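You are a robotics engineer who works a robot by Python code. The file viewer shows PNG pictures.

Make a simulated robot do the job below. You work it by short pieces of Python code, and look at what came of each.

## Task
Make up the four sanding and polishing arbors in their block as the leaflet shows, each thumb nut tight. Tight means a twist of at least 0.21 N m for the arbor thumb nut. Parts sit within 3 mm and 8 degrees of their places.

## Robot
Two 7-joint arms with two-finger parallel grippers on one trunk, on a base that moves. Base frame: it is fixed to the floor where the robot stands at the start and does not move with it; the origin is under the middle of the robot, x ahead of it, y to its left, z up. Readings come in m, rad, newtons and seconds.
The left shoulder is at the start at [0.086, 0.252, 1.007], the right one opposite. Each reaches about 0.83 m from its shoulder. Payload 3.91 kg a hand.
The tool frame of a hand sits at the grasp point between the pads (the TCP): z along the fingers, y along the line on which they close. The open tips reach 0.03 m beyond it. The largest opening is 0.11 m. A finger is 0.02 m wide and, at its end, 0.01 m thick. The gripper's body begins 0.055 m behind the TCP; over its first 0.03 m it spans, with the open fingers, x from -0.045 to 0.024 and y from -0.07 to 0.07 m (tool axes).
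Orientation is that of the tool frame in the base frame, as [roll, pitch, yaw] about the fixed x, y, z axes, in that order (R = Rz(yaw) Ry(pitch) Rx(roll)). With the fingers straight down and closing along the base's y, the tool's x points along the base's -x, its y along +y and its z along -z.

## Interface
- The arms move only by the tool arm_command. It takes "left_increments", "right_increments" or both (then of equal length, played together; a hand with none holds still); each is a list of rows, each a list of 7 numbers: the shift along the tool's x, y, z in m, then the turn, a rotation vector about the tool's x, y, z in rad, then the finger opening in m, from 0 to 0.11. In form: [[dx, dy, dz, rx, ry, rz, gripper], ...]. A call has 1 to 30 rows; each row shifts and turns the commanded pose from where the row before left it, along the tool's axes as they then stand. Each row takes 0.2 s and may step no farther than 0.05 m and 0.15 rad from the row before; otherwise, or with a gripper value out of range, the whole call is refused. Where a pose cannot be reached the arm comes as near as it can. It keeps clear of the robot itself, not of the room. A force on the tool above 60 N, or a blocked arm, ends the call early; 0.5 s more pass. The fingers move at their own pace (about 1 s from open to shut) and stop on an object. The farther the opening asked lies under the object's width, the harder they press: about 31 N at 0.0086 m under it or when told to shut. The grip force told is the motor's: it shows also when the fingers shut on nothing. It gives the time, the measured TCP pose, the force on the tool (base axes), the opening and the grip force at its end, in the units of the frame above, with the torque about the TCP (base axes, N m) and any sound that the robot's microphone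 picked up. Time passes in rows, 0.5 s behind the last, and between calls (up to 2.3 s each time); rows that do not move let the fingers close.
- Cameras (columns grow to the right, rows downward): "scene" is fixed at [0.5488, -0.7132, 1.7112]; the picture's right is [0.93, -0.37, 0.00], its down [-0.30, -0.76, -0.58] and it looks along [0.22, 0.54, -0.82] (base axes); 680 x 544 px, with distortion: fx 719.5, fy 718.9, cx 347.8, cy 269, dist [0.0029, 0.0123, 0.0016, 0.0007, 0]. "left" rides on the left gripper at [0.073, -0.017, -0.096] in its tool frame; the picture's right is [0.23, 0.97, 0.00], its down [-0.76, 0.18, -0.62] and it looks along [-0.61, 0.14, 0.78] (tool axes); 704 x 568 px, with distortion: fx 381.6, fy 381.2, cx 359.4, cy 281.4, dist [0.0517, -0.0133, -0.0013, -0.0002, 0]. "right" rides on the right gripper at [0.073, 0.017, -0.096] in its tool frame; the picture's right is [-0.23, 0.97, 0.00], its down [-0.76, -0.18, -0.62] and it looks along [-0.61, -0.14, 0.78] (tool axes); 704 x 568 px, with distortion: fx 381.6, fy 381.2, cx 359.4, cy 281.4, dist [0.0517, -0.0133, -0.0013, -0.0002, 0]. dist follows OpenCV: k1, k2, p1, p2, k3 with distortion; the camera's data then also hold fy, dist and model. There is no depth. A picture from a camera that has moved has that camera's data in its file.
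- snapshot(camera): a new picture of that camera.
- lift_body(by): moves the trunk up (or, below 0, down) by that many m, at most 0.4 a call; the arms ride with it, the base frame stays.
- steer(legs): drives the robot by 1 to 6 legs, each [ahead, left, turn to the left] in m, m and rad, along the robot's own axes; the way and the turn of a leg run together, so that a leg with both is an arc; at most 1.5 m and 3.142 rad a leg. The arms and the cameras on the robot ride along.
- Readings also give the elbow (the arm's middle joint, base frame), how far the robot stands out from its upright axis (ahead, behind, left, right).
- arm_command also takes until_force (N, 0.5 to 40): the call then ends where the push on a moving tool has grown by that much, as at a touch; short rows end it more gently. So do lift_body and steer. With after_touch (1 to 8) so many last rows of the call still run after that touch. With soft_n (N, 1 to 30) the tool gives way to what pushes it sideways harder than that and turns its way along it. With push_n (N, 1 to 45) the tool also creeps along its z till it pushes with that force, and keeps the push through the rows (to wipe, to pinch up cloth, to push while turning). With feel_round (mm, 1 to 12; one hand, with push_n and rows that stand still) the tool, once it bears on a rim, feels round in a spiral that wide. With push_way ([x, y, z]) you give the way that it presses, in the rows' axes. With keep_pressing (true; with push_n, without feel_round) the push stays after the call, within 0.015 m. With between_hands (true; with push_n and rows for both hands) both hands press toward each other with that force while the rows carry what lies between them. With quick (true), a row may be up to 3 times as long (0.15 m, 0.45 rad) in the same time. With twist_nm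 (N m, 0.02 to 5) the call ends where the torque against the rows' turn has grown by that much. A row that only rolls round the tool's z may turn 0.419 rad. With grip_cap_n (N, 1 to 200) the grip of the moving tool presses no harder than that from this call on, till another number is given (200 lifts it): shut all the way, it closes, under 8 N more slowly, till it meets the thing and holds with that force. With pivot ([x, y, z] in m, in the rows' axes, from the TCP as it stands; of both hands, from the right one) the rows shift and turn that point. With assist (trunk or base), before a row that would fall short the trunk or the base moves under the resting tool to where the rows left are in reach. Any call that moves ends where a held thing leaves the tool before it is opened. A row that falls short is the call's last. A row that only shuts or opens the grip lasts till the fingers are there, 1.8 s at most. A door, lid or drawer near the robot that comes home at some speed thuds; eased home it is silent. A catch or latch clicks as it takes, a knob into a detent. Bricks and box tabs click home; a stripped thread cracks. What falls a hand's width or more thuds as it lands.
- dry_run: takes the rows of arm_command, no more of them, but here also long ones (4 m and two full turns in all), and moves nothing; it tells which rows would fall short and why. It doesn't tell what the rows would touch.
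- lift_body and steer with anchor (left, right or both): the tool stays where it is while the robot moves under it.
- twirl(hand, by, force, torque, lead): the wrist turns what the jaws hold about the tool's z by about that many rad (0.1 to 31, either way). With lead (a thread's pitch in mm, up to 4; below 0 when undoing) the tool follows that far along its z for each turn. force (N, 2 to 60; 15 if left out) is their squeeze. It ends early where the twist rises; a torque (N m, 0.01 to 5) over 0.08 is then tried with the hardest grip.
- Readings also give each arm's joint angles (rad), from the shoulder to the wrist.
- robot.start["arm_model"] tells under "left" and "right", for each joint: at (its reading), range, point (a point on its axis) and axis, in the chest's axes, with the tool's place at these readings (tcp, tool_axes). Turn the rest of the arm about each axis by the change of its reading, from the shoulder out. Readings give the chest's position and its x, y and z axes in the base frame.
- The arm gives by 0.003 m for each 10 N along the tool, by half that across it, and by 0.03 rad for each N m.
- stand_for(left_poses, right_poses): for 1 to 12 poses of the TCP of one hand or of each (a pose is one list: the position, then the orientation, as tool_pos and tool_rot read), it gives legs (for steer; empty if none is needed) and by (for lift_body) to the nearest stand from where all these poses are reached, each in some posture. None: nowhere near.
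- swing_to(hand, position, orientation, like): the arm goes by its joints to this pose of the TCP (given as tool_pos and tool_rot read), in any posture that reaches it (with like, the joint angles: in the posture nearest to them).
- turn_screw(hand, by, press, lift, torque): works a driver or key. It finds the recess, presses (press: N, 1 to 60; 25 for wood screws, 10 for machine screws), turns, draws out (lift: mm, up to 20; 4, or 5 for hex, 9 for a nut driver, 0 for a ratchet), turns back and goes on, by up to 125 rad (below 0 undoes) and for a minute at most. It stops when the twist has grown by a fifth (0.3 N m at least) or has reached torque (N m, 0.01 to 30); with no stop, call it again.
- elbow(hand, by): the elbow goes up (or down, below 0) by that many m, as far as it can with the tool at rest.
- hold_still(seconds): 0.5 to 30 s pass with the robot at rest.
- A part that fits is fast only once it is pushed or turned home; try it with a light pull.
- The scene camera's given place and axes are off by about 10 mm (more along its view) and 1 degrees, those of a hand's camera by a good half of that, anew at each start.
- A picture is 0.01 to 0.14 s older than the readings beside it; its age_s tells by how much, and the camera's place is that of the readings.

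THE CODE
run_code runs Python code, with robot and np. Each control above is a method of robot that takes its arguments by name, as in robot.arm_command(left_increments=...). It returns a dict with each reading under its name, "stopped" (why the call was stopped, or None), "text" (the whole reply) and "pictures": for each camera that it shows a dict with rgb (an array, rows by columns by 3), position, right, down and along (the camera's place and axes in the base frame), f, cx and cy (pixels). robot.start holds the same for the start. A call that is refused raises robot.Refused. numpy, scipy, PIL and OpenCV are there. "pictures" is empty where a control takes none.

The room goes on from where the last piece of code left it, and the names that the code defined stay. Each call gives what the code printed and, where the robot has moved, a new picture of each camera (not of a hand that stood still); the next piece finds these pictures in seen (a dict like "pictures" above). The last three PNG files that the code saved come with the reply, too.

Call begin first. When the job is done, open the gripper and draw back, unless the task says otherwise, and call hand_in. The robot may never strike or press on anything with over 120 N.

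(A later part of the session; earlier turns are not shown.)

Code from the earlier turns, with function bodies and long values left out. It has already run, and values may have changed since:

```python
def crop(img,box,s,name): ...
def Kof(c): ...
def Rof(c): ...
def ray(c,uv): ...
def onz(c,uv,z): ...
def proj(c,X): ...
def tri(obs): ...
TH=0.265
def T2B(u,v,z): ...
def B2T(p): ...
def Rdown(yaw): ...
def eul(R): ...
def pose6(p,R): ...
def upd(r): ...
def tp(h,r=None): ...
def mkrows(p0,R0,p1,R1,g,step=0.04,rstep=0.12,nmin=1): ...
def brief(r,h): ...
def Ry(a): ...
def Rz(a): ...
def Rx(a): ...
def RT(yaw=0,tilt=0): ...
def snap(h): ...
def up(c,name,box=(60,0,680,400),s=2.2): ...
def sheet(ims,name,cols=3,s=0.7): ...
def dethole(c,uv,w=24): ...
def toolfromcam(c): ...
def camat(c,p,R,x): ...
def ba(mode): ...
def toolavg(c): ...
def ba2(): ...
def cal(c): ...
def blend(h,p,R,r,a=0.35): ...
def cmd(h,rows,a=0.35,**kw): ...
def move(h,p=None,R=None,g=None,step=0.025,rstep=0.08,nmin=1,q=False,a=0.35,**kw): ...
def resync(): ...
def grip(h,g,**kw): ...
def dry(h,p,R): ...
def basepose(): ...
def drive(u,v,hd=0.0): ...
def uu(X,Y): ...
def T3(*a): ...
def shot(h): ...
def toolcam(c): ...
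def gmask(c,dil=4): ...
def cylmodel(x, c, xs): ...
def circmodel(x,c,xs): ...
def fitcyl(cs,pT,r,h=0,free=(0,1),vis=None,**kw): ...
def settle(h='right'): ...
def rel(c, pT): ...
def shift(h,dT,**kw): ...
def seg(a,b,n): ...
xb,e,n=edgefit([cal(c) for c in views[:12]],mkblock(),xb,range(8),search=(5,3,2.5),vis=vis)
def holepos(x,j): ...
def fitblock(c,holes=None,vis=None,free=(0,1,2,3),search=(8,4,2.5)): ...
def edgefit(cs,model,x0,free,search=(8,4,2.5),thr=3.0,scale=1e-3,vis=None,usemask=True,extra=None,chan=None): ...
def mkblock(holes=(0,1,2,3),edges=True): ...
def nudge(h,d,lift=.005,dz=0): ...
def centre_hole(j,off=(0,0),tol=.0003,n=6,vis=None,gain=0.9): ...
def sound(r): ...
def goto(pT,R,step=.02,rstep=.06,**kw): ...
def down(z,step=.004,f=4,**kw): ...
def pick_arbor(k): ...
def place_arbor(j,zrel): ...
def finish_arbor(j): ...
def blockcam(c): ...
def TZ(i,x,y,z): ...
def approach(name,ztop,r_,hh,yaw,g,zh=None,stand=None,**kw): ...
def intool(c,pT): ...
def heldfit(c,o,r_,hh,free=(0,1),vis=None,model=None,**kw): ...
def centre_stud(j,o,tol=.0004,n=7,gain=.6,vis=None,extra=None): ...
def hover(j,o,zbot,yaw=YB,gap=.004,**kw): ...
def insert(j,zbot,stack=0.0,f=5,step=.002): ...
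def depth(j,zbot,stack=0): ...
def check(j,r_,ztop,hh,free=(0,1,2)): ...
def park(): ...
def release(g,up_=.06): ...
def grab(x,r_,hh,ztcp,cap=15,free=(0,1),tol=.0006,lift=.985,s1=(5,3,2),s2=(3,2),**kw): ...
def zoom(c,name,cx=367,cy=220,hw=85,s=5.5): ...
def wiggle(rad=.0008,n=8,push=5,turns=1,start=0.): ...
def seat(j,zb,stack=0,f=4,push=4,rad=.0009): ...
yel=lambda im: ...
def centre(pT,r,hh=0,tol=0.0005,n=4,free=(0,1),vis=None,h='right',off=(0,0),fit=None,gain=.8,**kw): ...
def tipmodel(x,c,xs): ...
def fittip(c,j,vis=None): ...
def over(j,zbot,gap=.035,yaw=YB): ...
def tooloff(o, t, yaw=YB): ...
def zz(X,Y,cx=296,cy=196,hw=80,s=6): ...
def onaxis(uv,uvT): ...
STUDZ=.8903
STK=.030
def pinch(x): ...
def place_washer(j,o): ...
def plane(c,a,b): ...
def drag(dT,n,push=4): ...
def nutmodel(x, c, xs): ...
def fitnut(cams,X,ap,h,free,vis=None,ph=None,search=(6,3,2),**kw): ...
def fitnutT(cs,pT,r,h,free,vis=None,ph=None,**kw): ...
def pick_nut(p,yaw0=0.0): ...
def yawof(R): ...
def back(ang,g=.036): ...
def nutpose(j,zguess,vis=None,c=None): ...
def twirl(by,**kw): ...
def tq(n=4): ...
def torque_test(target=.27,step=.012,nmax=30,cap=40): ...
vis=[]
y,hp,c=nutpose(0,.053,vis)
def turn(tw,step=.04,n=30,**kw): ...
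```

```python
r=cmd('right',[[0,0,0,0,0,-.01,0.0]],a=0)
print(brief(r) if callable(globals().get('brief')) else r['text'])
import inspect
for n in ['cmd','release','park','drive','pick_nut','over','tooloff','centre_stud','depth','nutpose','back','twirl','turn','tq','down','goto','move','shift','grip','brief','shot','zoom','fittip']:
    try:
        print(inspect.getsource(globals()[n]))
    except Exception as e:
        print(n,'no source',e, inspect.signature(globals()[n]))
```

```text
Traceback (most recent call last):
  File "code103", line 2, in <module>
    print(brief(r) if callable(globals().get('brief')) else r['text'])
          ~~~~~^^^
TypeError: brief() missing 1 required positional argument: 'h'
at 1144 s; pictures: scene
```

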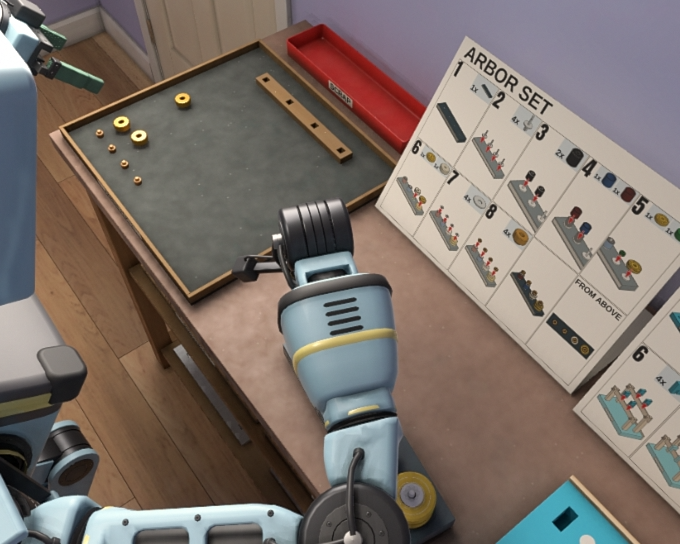

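```python
release(.042,.02)
vis=[]; y,hp,c=nutpose(0,.053,vis); zoom(c,'a.png')
shift('right',(0,0,.045),step=.008)
park()
drive(.13,.33)
```

```text
[right] t=1144.5 T=[ 0.607  -0.4351  0.9208] rot=[-3.139  0.008  2.885] F=[-0.1, -0.1, 0.5] M=[-0.01, 0.01, -0.01] w=0.0424 f=0.0 stop=None
[right] t=1145.8 T=[ 0.6071 -0.4347  0.9413] rot=[-3.139  0.006  2.884] F=[0.4, -0.3, -0.6] M=[0.03, -0.02, -0.04] w=0.0424 f=0.0 stop=None
nut rel. hole mm [-4.1  3.5 58.6] flats 0.051 0.4 68 | rel. tool [ -3.2   2.5 -34.2] block [-2.   1.6  0.9] -0.1671
[right] t=1147.4 T=[ 0.6083 -0.4342  0.9862] rot=[-3.139  0.006  2.884] F=[0.2, -0.5, 0.8] M=[-0.02, 0.0, 0.03] w=0.0424 f=0.0 stop=None
base (array([0.1286, 0.3469]), 0.265) None
at 1156 s; pictures: scene, right, left, a.png
```

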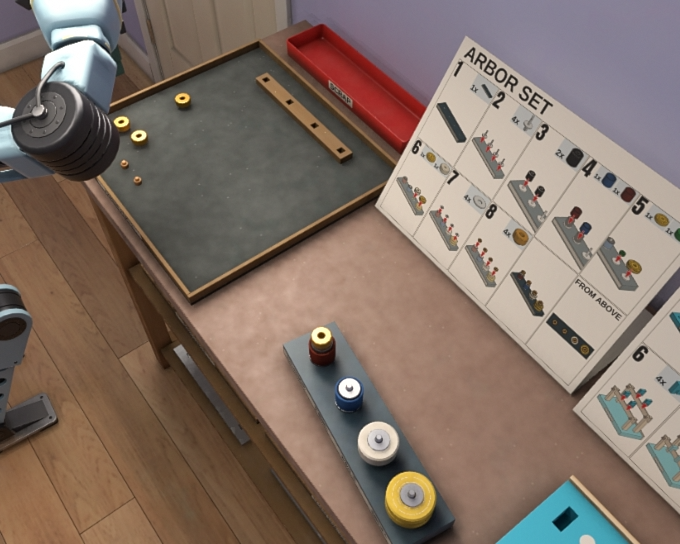

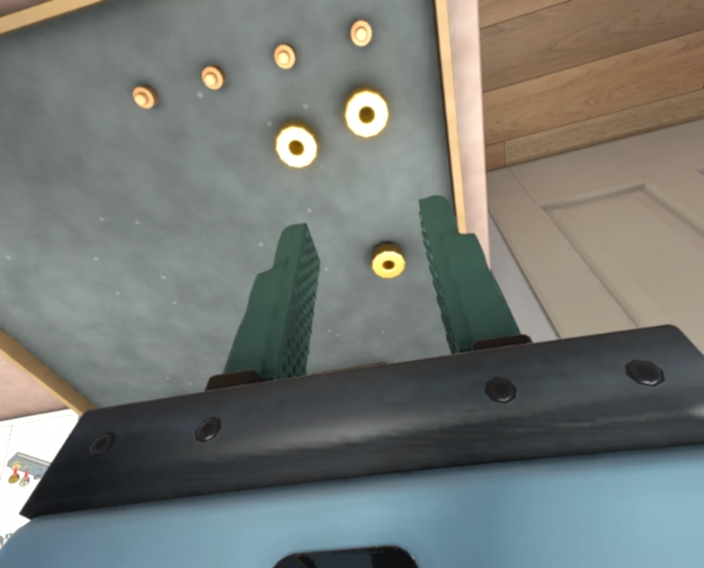

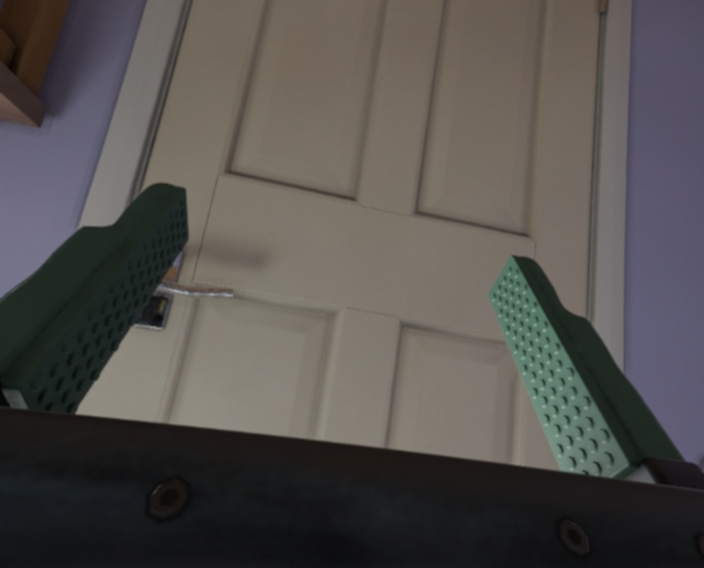

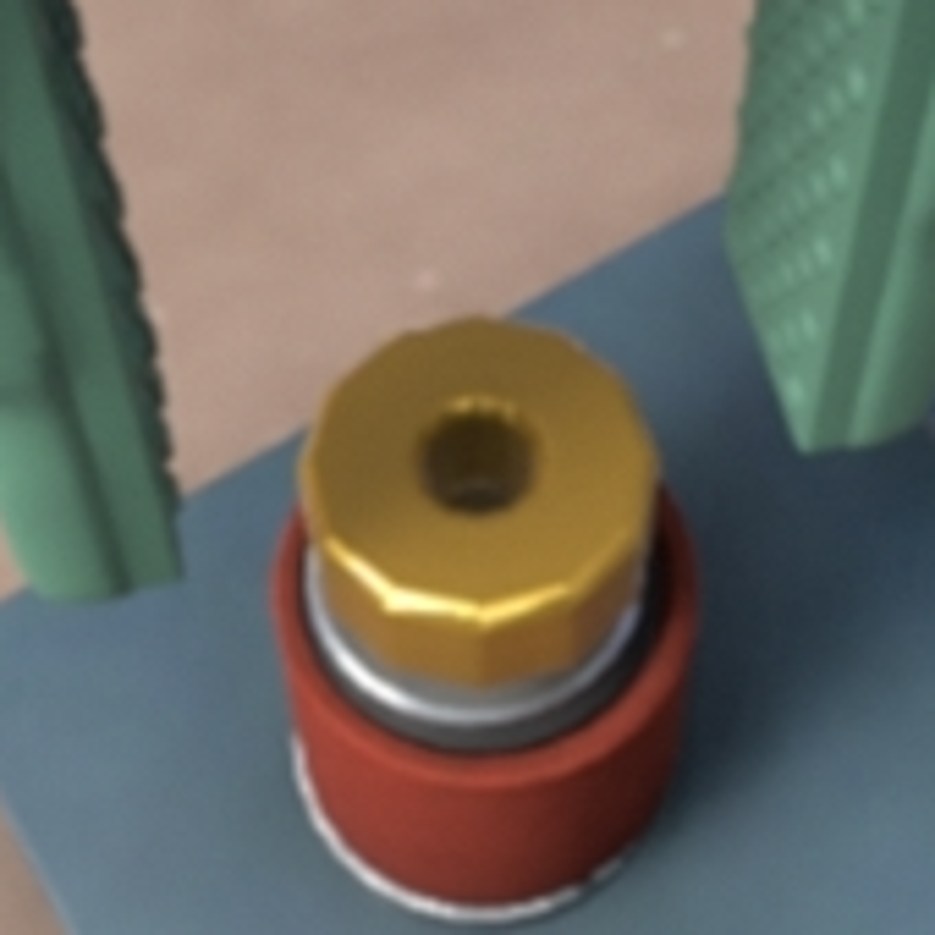

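```python
drive(.2,.34)
goto((.707,.141,.985),RT(0,0),g=.042)
o2=pick_nut((.707,.141),0.0); zb=o2[2]+.017; print(o2,zb)
```

```text
base (array([0.2014, 0.3488]), 0.267) None
[right] t=1158.0 T=[0.7063 0.1418 0.9856] rot=[-3.142 -0.004 -2.88 ] F=[-0.7, -0.7, -0.5] M=[0.01, 0.0, 0.02] w=0.0424 f=0.0 stop=None
[0.7101 0.1403 0.842  0.013  0.0105 0.114 ] 0.54 70
yaw -0.15096232964746814
[right] t=1163.4 T=[0.7103 0.1391 0.8591] rot=[-3.14  -0.004 -3.029] F=[-0.8, 0.2, 0.9] M=[0.02, 0.0, -0.02] w=0.0424 f=0.1 stop=None
  seen [0.7105 0.1409 0.842  0.013 ] 0.47 72 rel mm [  0.36   1.41 -17.15]
  seen [0.7099 0.1404 0.842  0.013 ] 0.62 68 rel mm [ -0.05  -0.38 -17.18]
before [-0.0586 -0.3593 17.176 ]
[right] t=1165.8 T=[0.7104 0.1408 0.8594] rot=[-3.14  -0.004 -3.029] F=[0.9, 0.3, 0.1] M=[-0.01, 0.04, -0.03] w=0.0271 f=17.9 stop=None
[right] t=1167.6 T=[0.7114 0.1405 0.881 ] rot=[-3.14  -0.004 -3.029] F=[-0.3, 0.0, -0.1] M=[0.04, 0.0, -0.01] w=0.0266 f=17.2 stop=None
held [ 0.0692  0.2899 17.176 ] -0.2281334936052935 0.3581279256925205 44
[0.0001 0.0003 0.0172] 0.03417595109592632
at 1168 s; pictures: scene, right, left, a.png
```

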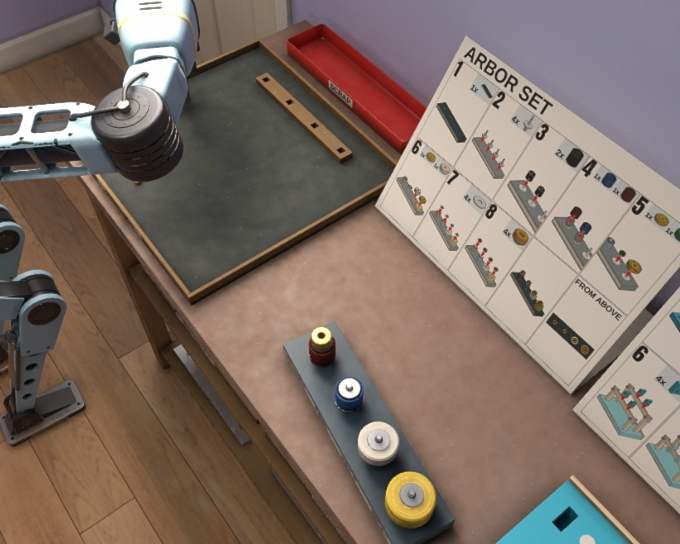

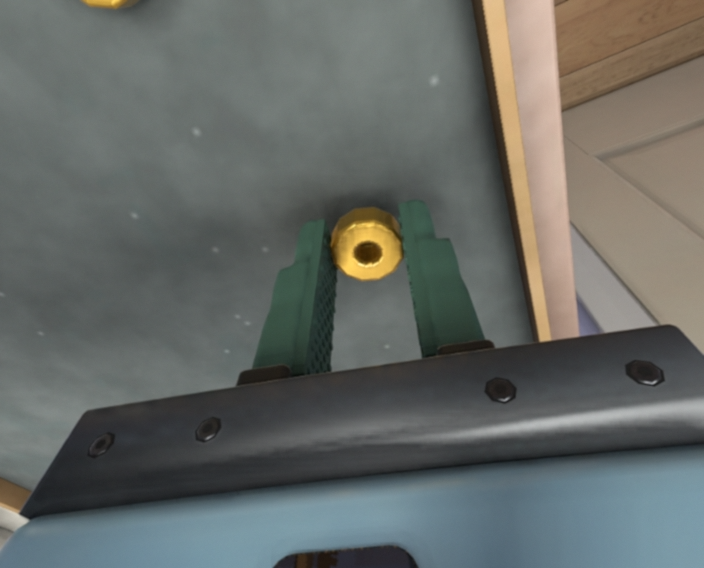

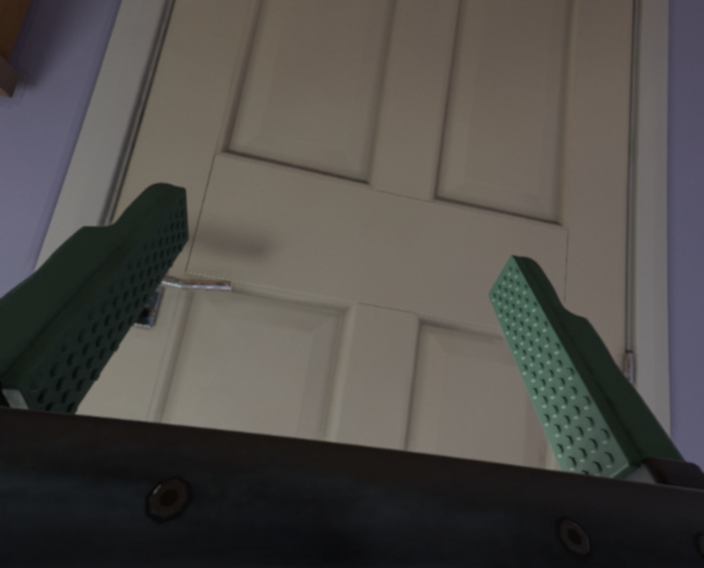

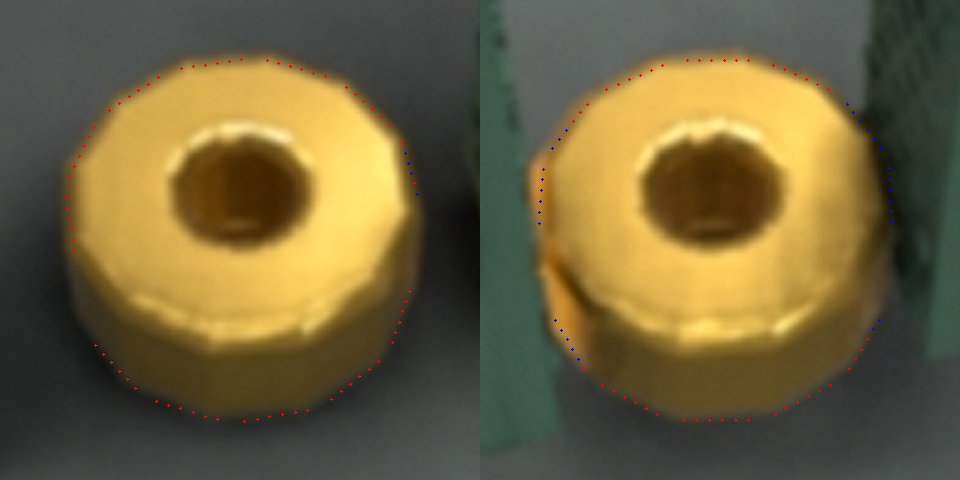

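```python
j=1
t,c=over(j,zb,gap=.04)
x,e,m=fitblock(c,[]); print(B2T(x[:3]),x[3]*10,e,m, B2T(xb[:3]),xb[3]*10)
```

```text
base (array([ 0.0991, -0.3064]), 0.245) None
[right] t=1179.2 T=[ 0.5948 -0.5121  0.964 ] rot=[ 3.141  0.003 -3.033] F=[-0.8, 0.2, -0.8] M=[0.01, -0.04, 0.04] w=0.0266 f=17.4 stop=None
tip rel. hole mm [-0.26  0.71 41.8 ] (0.32, 40)
[ 0.591  -0.5496  0.8467] -0.15315439696335278 0.09545258678933874 122 [ 0.5915 -0.5492  0.8473] -0.151
at 1179 s; pictures: scene, right, left, b.png
```

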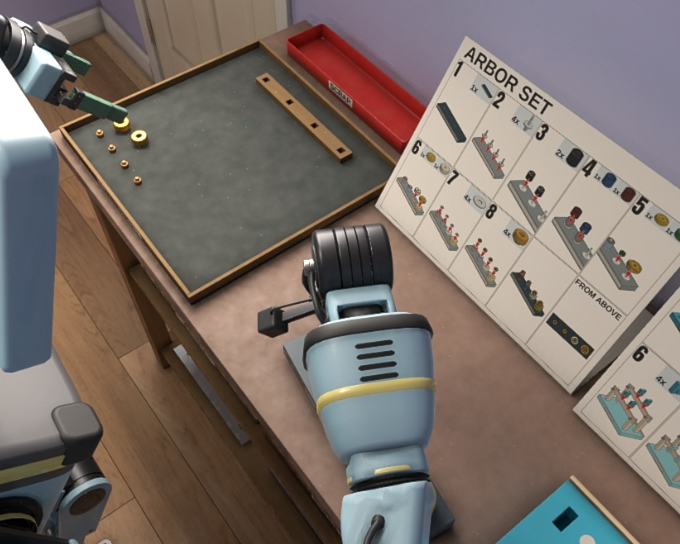

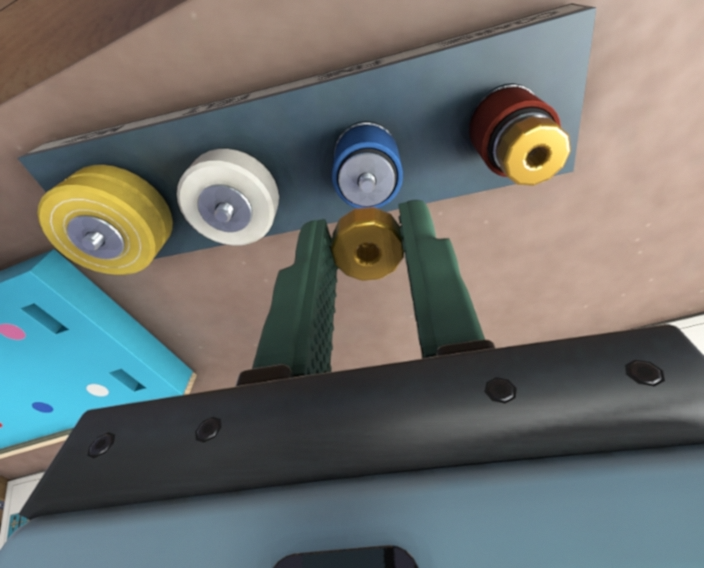

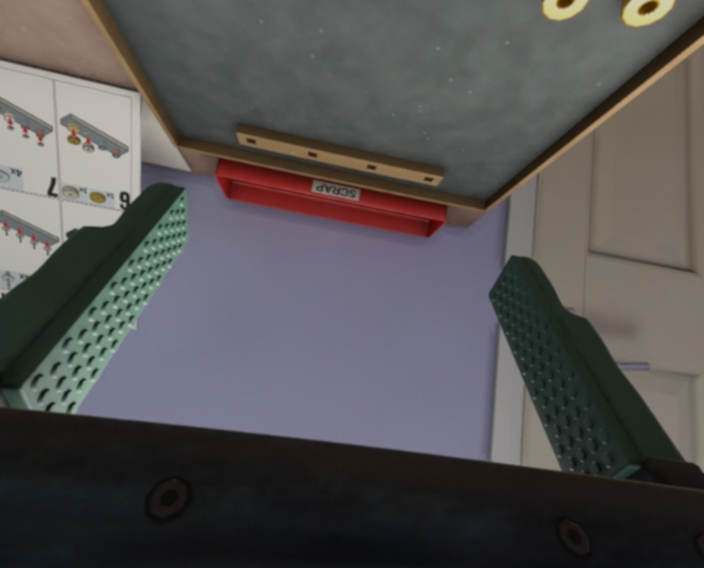

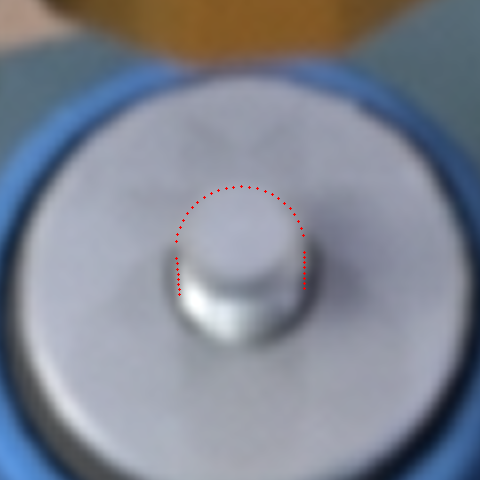

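```python
oo=tooloff([o2[0],.0003,zb],t*np.array([1,.7,1]))
down(STUDZ+.003+zb,step=.003)
centre_stud(j,oo,tol=.00035,n=8)
r=down(STUDZ-.006+zb,step=.001,f=3,a=0)
gap,c=depth(j,zb,STK+.002); zoom(c,'a.png')
```

```text
[right] t=1182.3 T=[ 0.5958 -0.5116  0.928 ] rot=[ 3.141  0.003 -3.033] F=[-0.2, -0.8, -0.7] M=[-0.03, -0.02, -0.03] w=0.0266 f=17.5 stop=None
  stud [ 0.597  -0.5115  0.8472] yaw -0.1539 0.1 103 rel mm [  0.03   0.29 -81.37]
[right] t=1184.2 T=[ 0.5962 -0.5114  0.9227] rot=[ 3.141  0.001 -3.033] F=[-1.3, 0.8, -0.8] M=[0.04, 0.04, -0.03] w=0.0269 f=17.4 stop=stopped in row 7 (right hand): the force on the tool changed by as much as was asked; the commanded pose now lies on the row's line, as far along as the tool got
rel [  0.4244  -0.0734 -75.5349] gap mm 5.7 block moved [-0.7 -0.4  0. ]
at 1184 s; pictures: scene, right, a.png
```

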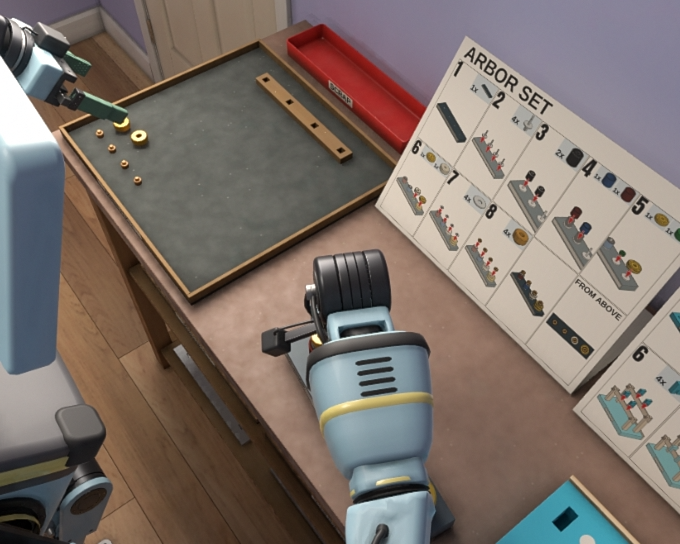

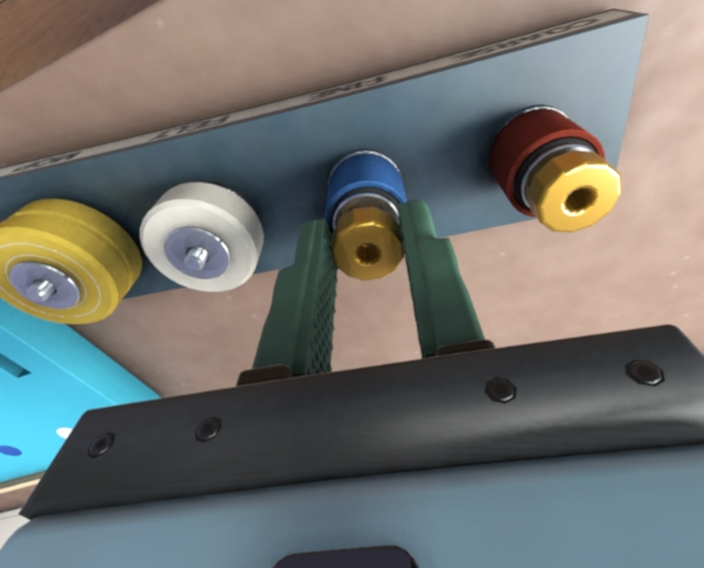

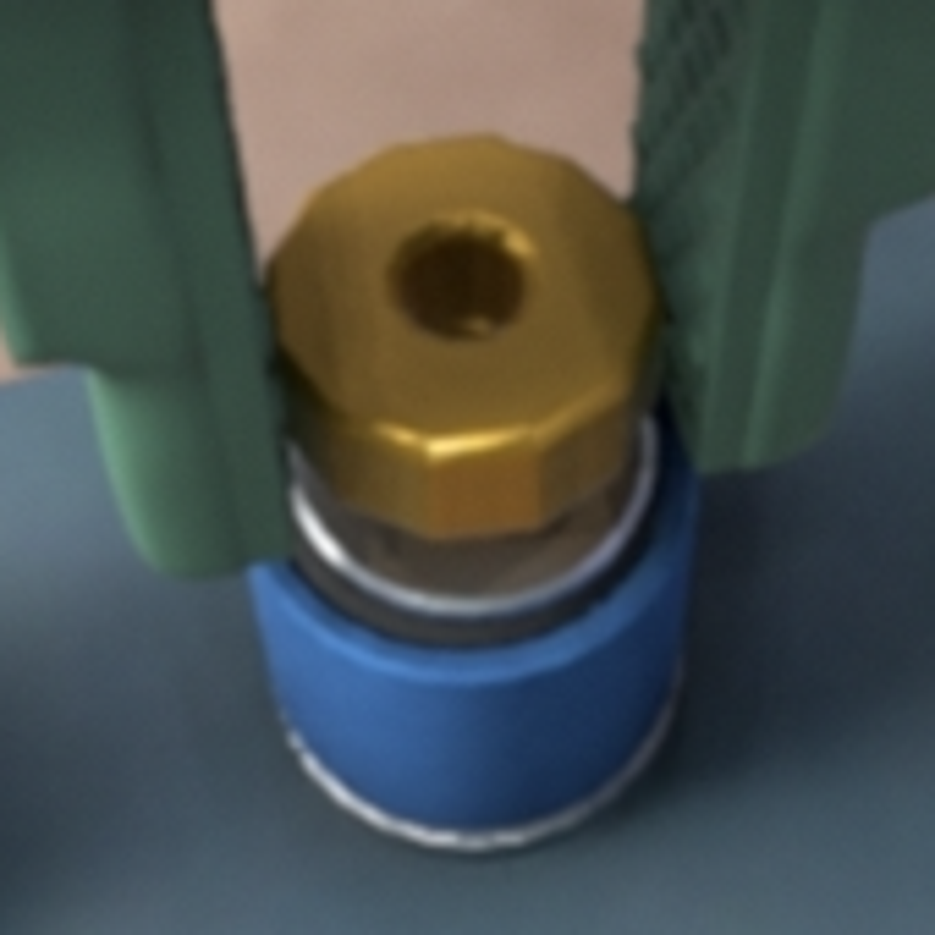

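```python
r=cmd('right',[[0,0,0,0,0,0,0.0]]*5,push_n=4); brief(r,'right'); sound(r)
gap,c=depth(j,zb,STK+.002)
r=cmd('right',[[0,0,0,0,0,0,0.0]]*3+[[0,0,0,0,0,0.25,0.0]]*18,push_n=4,twist_nm=0.15); brief(r,'right'); sound(r)
print(yawof(tp('right')[1]))
```

```text
[right] t=1185.4 T=[ 0.5958 -0.5112  0.9225] rot=[ 3.141  0.004 -3.033] F=[-0.5, -0.3, 5.4] M=[-0.03, -0.05, 0.0] w=0.0269 f=16.8 stop=None
rel [  0.7467  -0.2339 -75.1997] gap mm 5.3 block moved [-0.5  0.1 -0.4]
[right] t=1190.1 T=[ 0.5972 -0.5115  0.9222] rot=[-3.137  0.    -1.245] F=[-0.2, -1.5, 3.7] M=[-0.03, 0.07, -0.01] w=0.0267 f=16.1 stop=None
1.6315926535897929
at 1190 s; pictures: scene, right
```

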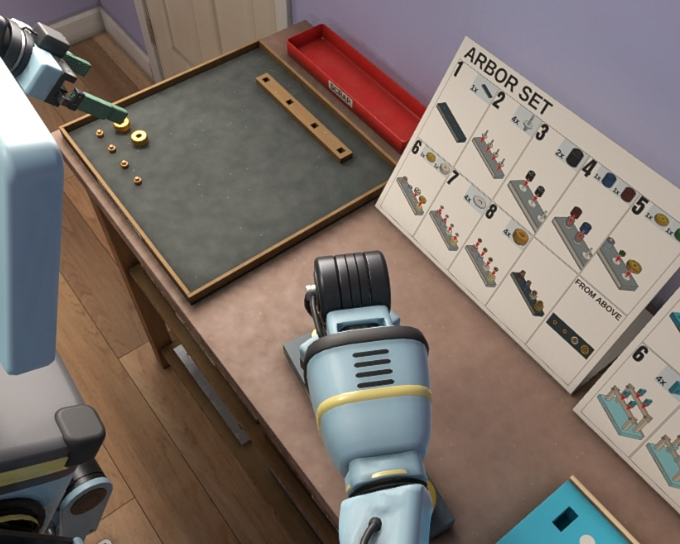

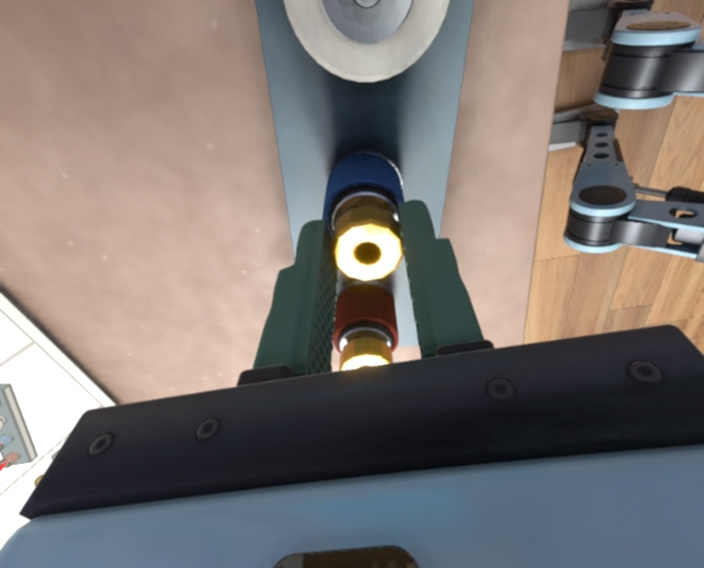

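```python
shift('right',(0,0,.001),a=0); grip('right',.036); r=back(4.712); brief(r,'right')
vis=[]; y,hp,c=nutpose(j,.058,vis); zoom(c,'a.png'); sheet(vis,'b.png',cols=1,s=1)
```

```text
[right] t=1190.5 T=[ 0.5971 -0.5115  0.9222] rot=[-3.138  0.    -1.245] F=[0.3, -0.5, 0.2] M=[0.04, 0.02, -0.02] w=0.0267 f=16.4 stop=None
[right] t=1191.1 T=[ 0.5972 -0.5115  0.9203] rot=[-3.138  0.    -1.245] F=[0.8, 0.1, 0.9] M=[-0.01, 0.0, 0.02] w=0.0358 f=0.0 stop=None
[right] t=1194.3 T=[ 0.5973 -0.5115  0.9202] rot=[ 3.139  0.    -2.814] F=[0.3, -0.3, -0.4] M=[0.02, -0.01, 0.01] w=0.0358 f=0.1 stop=None
nut rel. hole mm [-1.8  0.8 57.9] flats 0.045 0.27 63 | rel. tool [ -1.4   0.8 -15.6] block [ 1.  -0.1 -0.2] -0.1358
at 1194 s; pictures: scene, right, a.png, b.png
```

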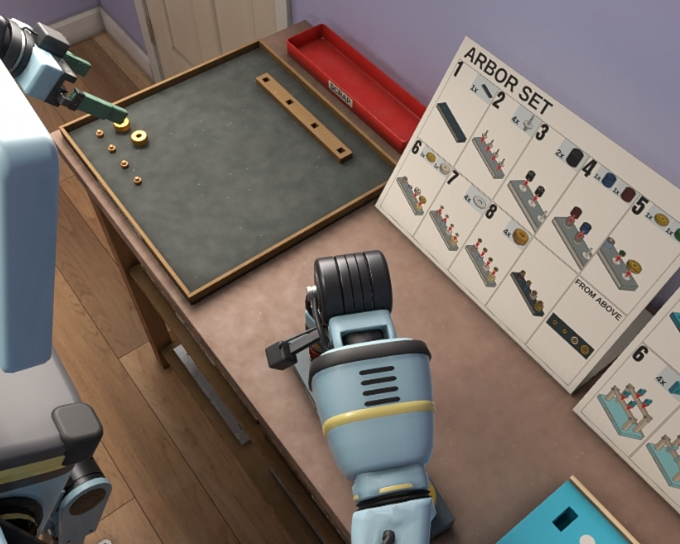

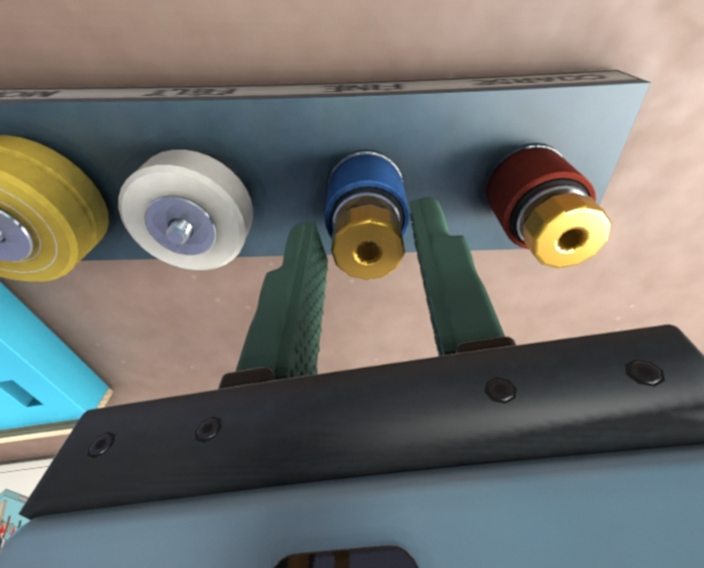

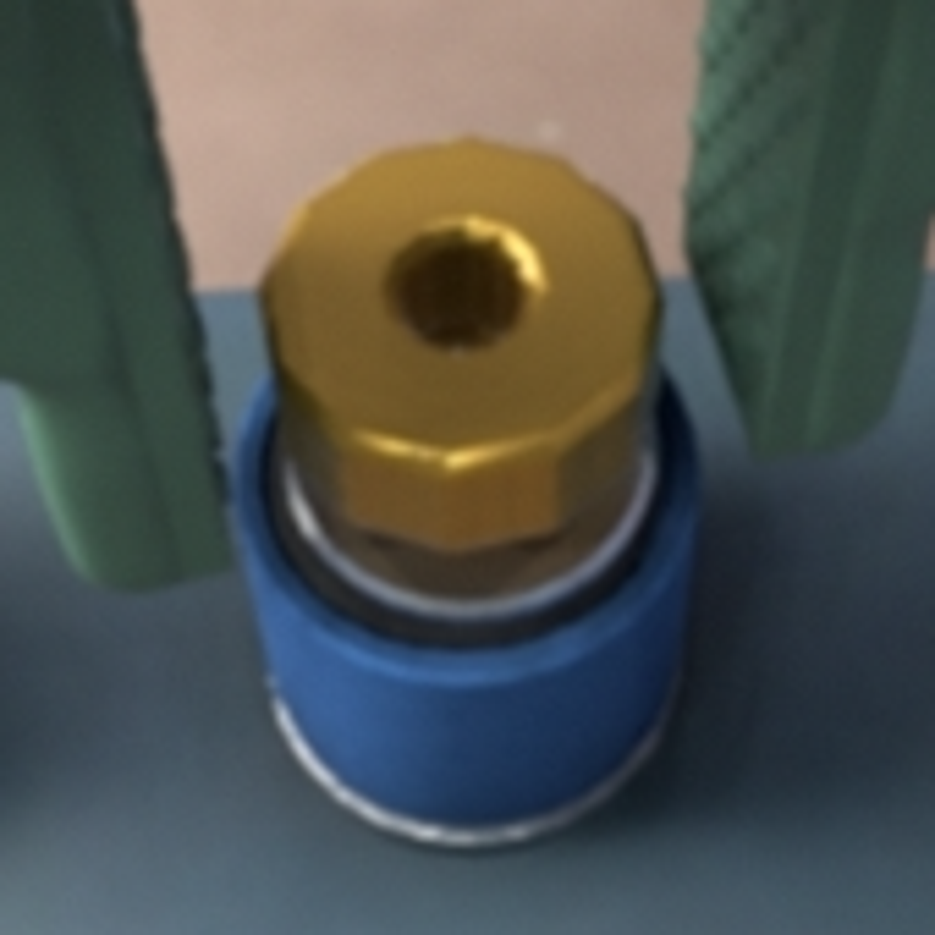

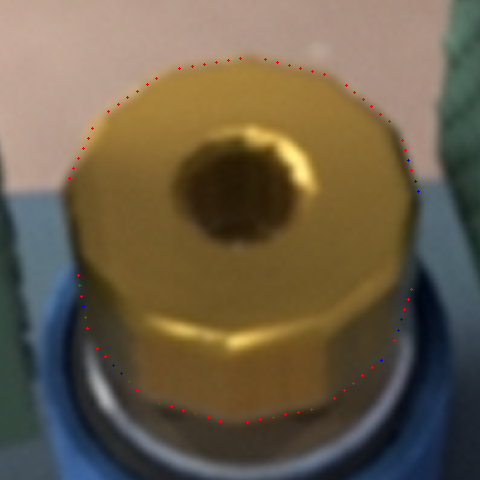

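```python
r=shift('right',(0,0,.0022),a=0)
r=twirl(31,force=15,torque=0.28,lead=1.25)
print(yawof(tp('right')[1]))
```

```text
[right] t=1194.8 T=[ 0.5967 -0.5122  0.923 ] rot=[ 3.138  0.002 -2.82 ] F=[-0.6, 0.4, -0.5] M=[0.0, 0.03, 0.0] w=0.0358 f=0.0 stop=None
[right] t=1253.3 T=[ 0.5976 -0.5118  0.921 ] rot=[ 3.131 -0.005 -1.25 ] F=[0.3, -0.2, -0.4] M=[-0.03, 0.02, -0.01] w=0.0419 f=0.0 stop=None
  >> ['fingers rolled: 20.42', 'strokes: 7']
1.6265926535897934
at 1253 s; pictures: scene, right
```

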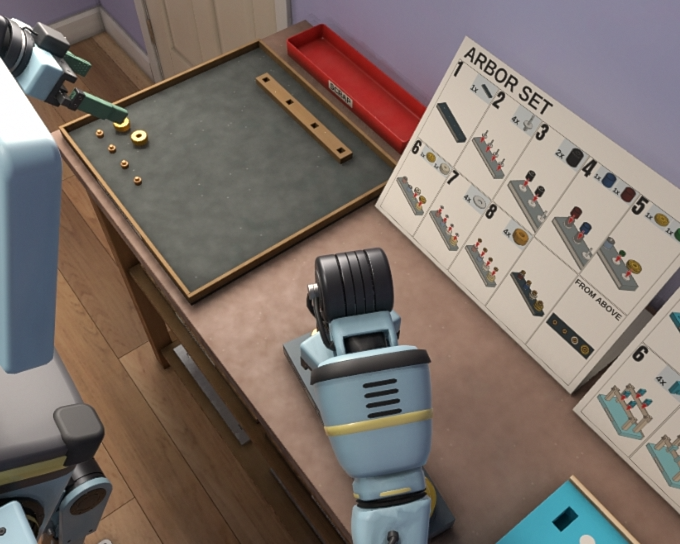

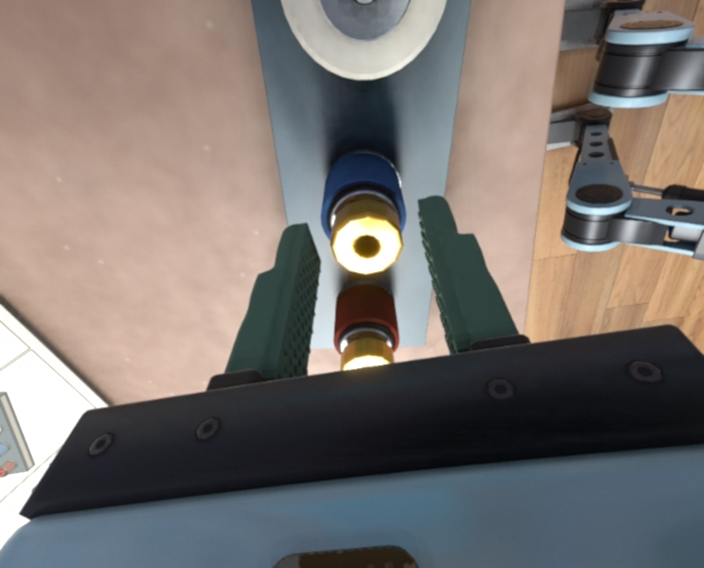

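```python
print(r['text'][-400:])
r=back(4.712,g=.042); brief(r,'right')
vis=[]; y,hp,c=nutpose(j,.054,vis); zoom(c,'a.png')
r=twirl(12,force=15,torque=0.28,lead=1.25)
print(yawof(tp('right')[1]))
```

```text
ht_joint angles: [2.053, 0.658, -1.068, 1.84, -1.557, 2.011, 2.648]
right_elbow: [0.634, -0.6011, 0.9834]
trunk travel left (down, up): [-0.267, 0.247]
robot x, y, heading: [0.1759, -0.2699, 0.245]
stands out: [0.562, 0.32, 0.629, 0.511]
chest position: [0.2444, -0.2504, 1.018]
chest axes: [[0.792, 0.1919, -0.5796], [-0.2355, 0.9719, 0.0], [0.5633, 0.1365, 0.8149]]
fingers rolled: 20.42
strokes: 7
[right] t=1256.6 T=[ 0.597  -0.5117  0.922 ] rot=[-3.14  -0.01  -2.819] F=[0.2, 0.3, 0.1] M=[0.0, -0.01, -0.05] w=0.0419 f=0.1 stop=None
nut rel. hole mm [-5.5  1.2 58.7] flats 0.117 0.44 72 | rel. tool [ -5.8   1.2 -15.3] block [-0.4 -0.4  0.1] -0.1524
[right] t=1286.1 T=[ 0.5981 -0.512   0.9205] rot=[3.141 0.009 0.682] F=[0.0, -0.2, -0.2] M=[0.02, 0.0, -0.01] w=0.0416 f=0.1 stop=the twist at the wrist rose to the torque asked for
  >> ['fingers rolled: 5.76', 'strokes: 4', 'stopped: the twist at the wrist rose to the torque asked for']
-2.7245926535897933
at 1286 s; pictures: scene, right, a.png
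```

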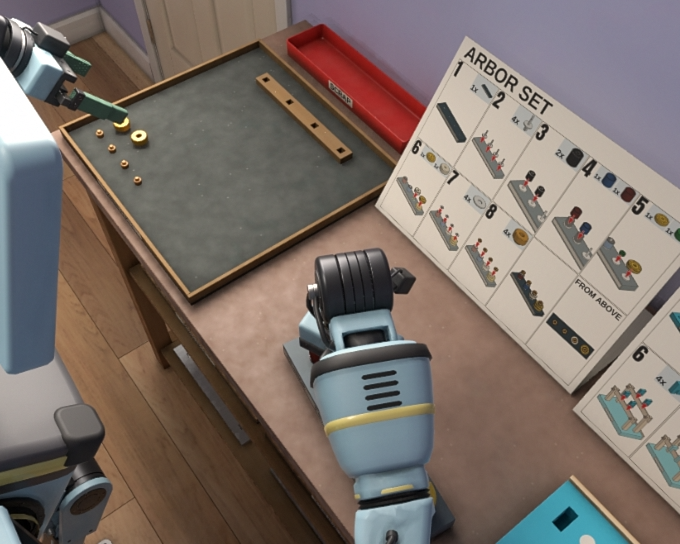

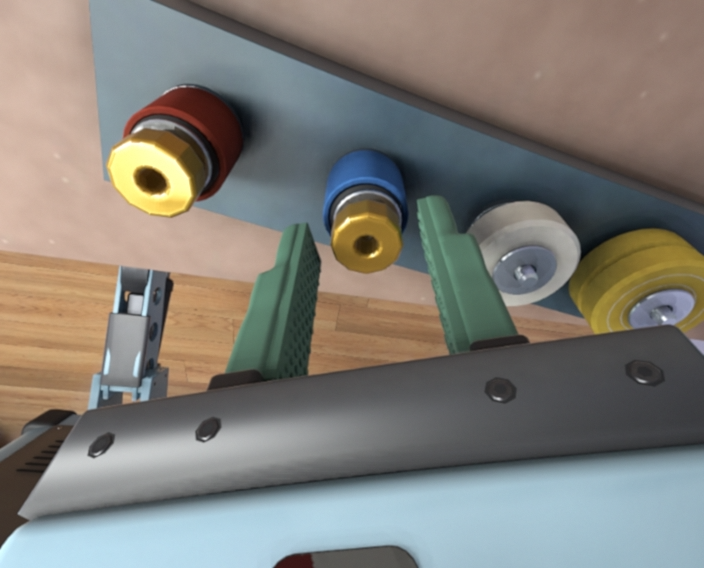

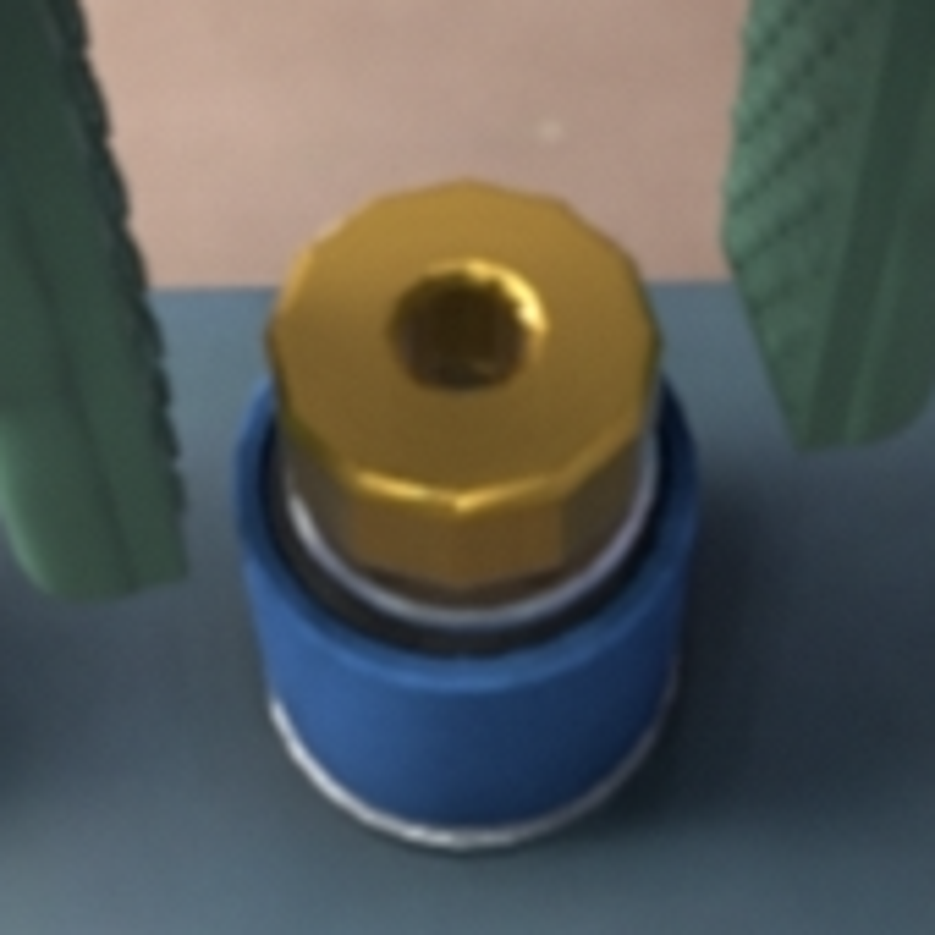

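```python
r=back(2.618,g=.042); brief(r,'right'); print(yawof(tp('right')[1]))
c=shot('right'); zoom(c,'a.png')
x,e,m=fitblock(c,[]); hp=holepos(x,j); print('rel',rel(c,hp)*1000, 'block',B2T(x[:3]-xb[:3])*1000,x[3]*10)
vis=[]; y,e,n=fitnutT([c],hp+[0,0,.0527],.013,.0105,(0,1),vis,search=(4,3,2)); print((y[:3]-hp)*1000,'flats',(y[5]-TH)%(np.pi/6),e,n,rel(c,y)*1000); sheet(vis,'b.png',cols=1,s=1)
```

```text
[right] t=1288.4 T=[ 0.5957 -0.5111  0.9216] rot=[-3.134 -0.006 -2.983] F=[-0.5, 0.1, -0.3] M=[0.01, 0.0, 0.02] w=0.0416 f=0.1 stop=None
-0.10640734641020688
rel [  0.2828  -0.8411 -74.86  ] block [-0.5478 -0.0977 -0.8417] -0.1547377937958572
[-0.9124  0.3801 52.7   ] flats 0.44331761323747754 0.31 62 [ -0.6296  -0.461  -22.16  ]
at 1288 s; pictures: scene, right, a.png, b.png
```

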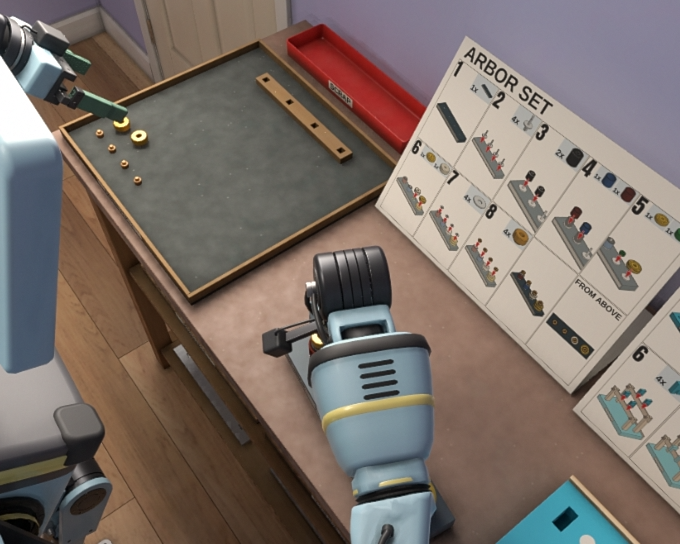

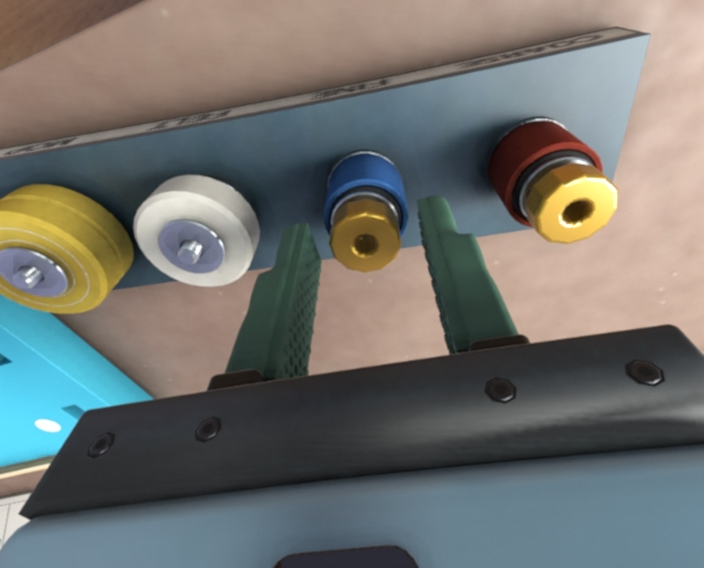

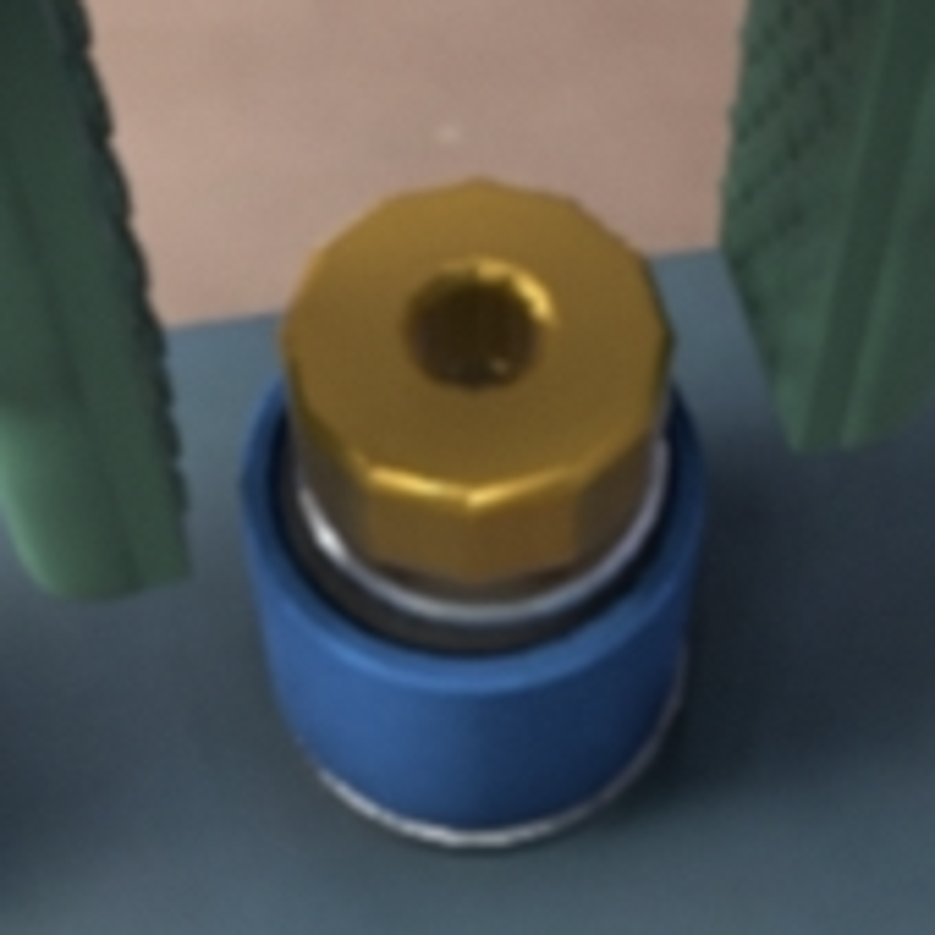

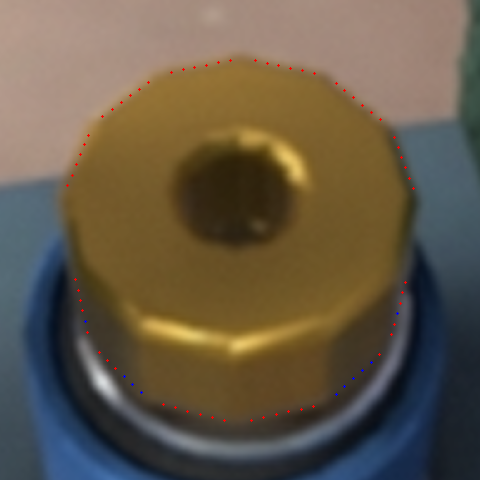

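```python
r=shift('right',(0,-.0005,-.001),a=0)
grip('right',0.0,grip_cap_n=40)
M0,F0,r=tq(3); print(M0,F0)
a,r=turn(.30,step=.012,n=25)
for i in range(4):
    r=upd(robot.hold_still(seconds=.5)); print(r['right_torque'],r['right_mean force'],round(yawof(tp('right')[1]),3))
```

```text
[right] t=1288.7 T=[ 0.5971 -0.511   0.9197] rot=[-3.133 -0.006 -2.984] F=[-0.2, 0.6, 0.7] M=[0.01, -0.02, 0.0] w=0.0416 f=0.0 stop=None
[right] t=1289.3 T=[ 0.5971 -0.5111  0.9197] rot=[-3.137 -0.005 -2.986] F=[-0.5, -0.5, -0.1] M=[0.01, -0.03, 0.05] w=0.0265 f=31.3 stop=None
[ 0.0433 -0.0033  0.02  ] [ 0.1133 -0.3467  0.04  ]
  >> ['stopped in row 25 (right hand): the torque grew by the amount asked; the commanded pose is now the measured one']
limit 0.3 turned 0.273 M [-0.02, 0.01, 0.16] F [0.3, 0.5, 0.4] w 0.0265 z 0.9196
[0.05, 0.03, 0.15] [0.31, 0.44, 0.01] -0.383
[0.0, 0.04, 0.12] [0.19, -0.36, 0.18] -0.383
[0.0, 0.02, 0.09] [-0.06, -0.25, 0.19] -0.383
[-0.04, 0.01, 0.1] [0.04, 0.12, 0.04] -0.383
at 1302 s; pictures: scene, right
```

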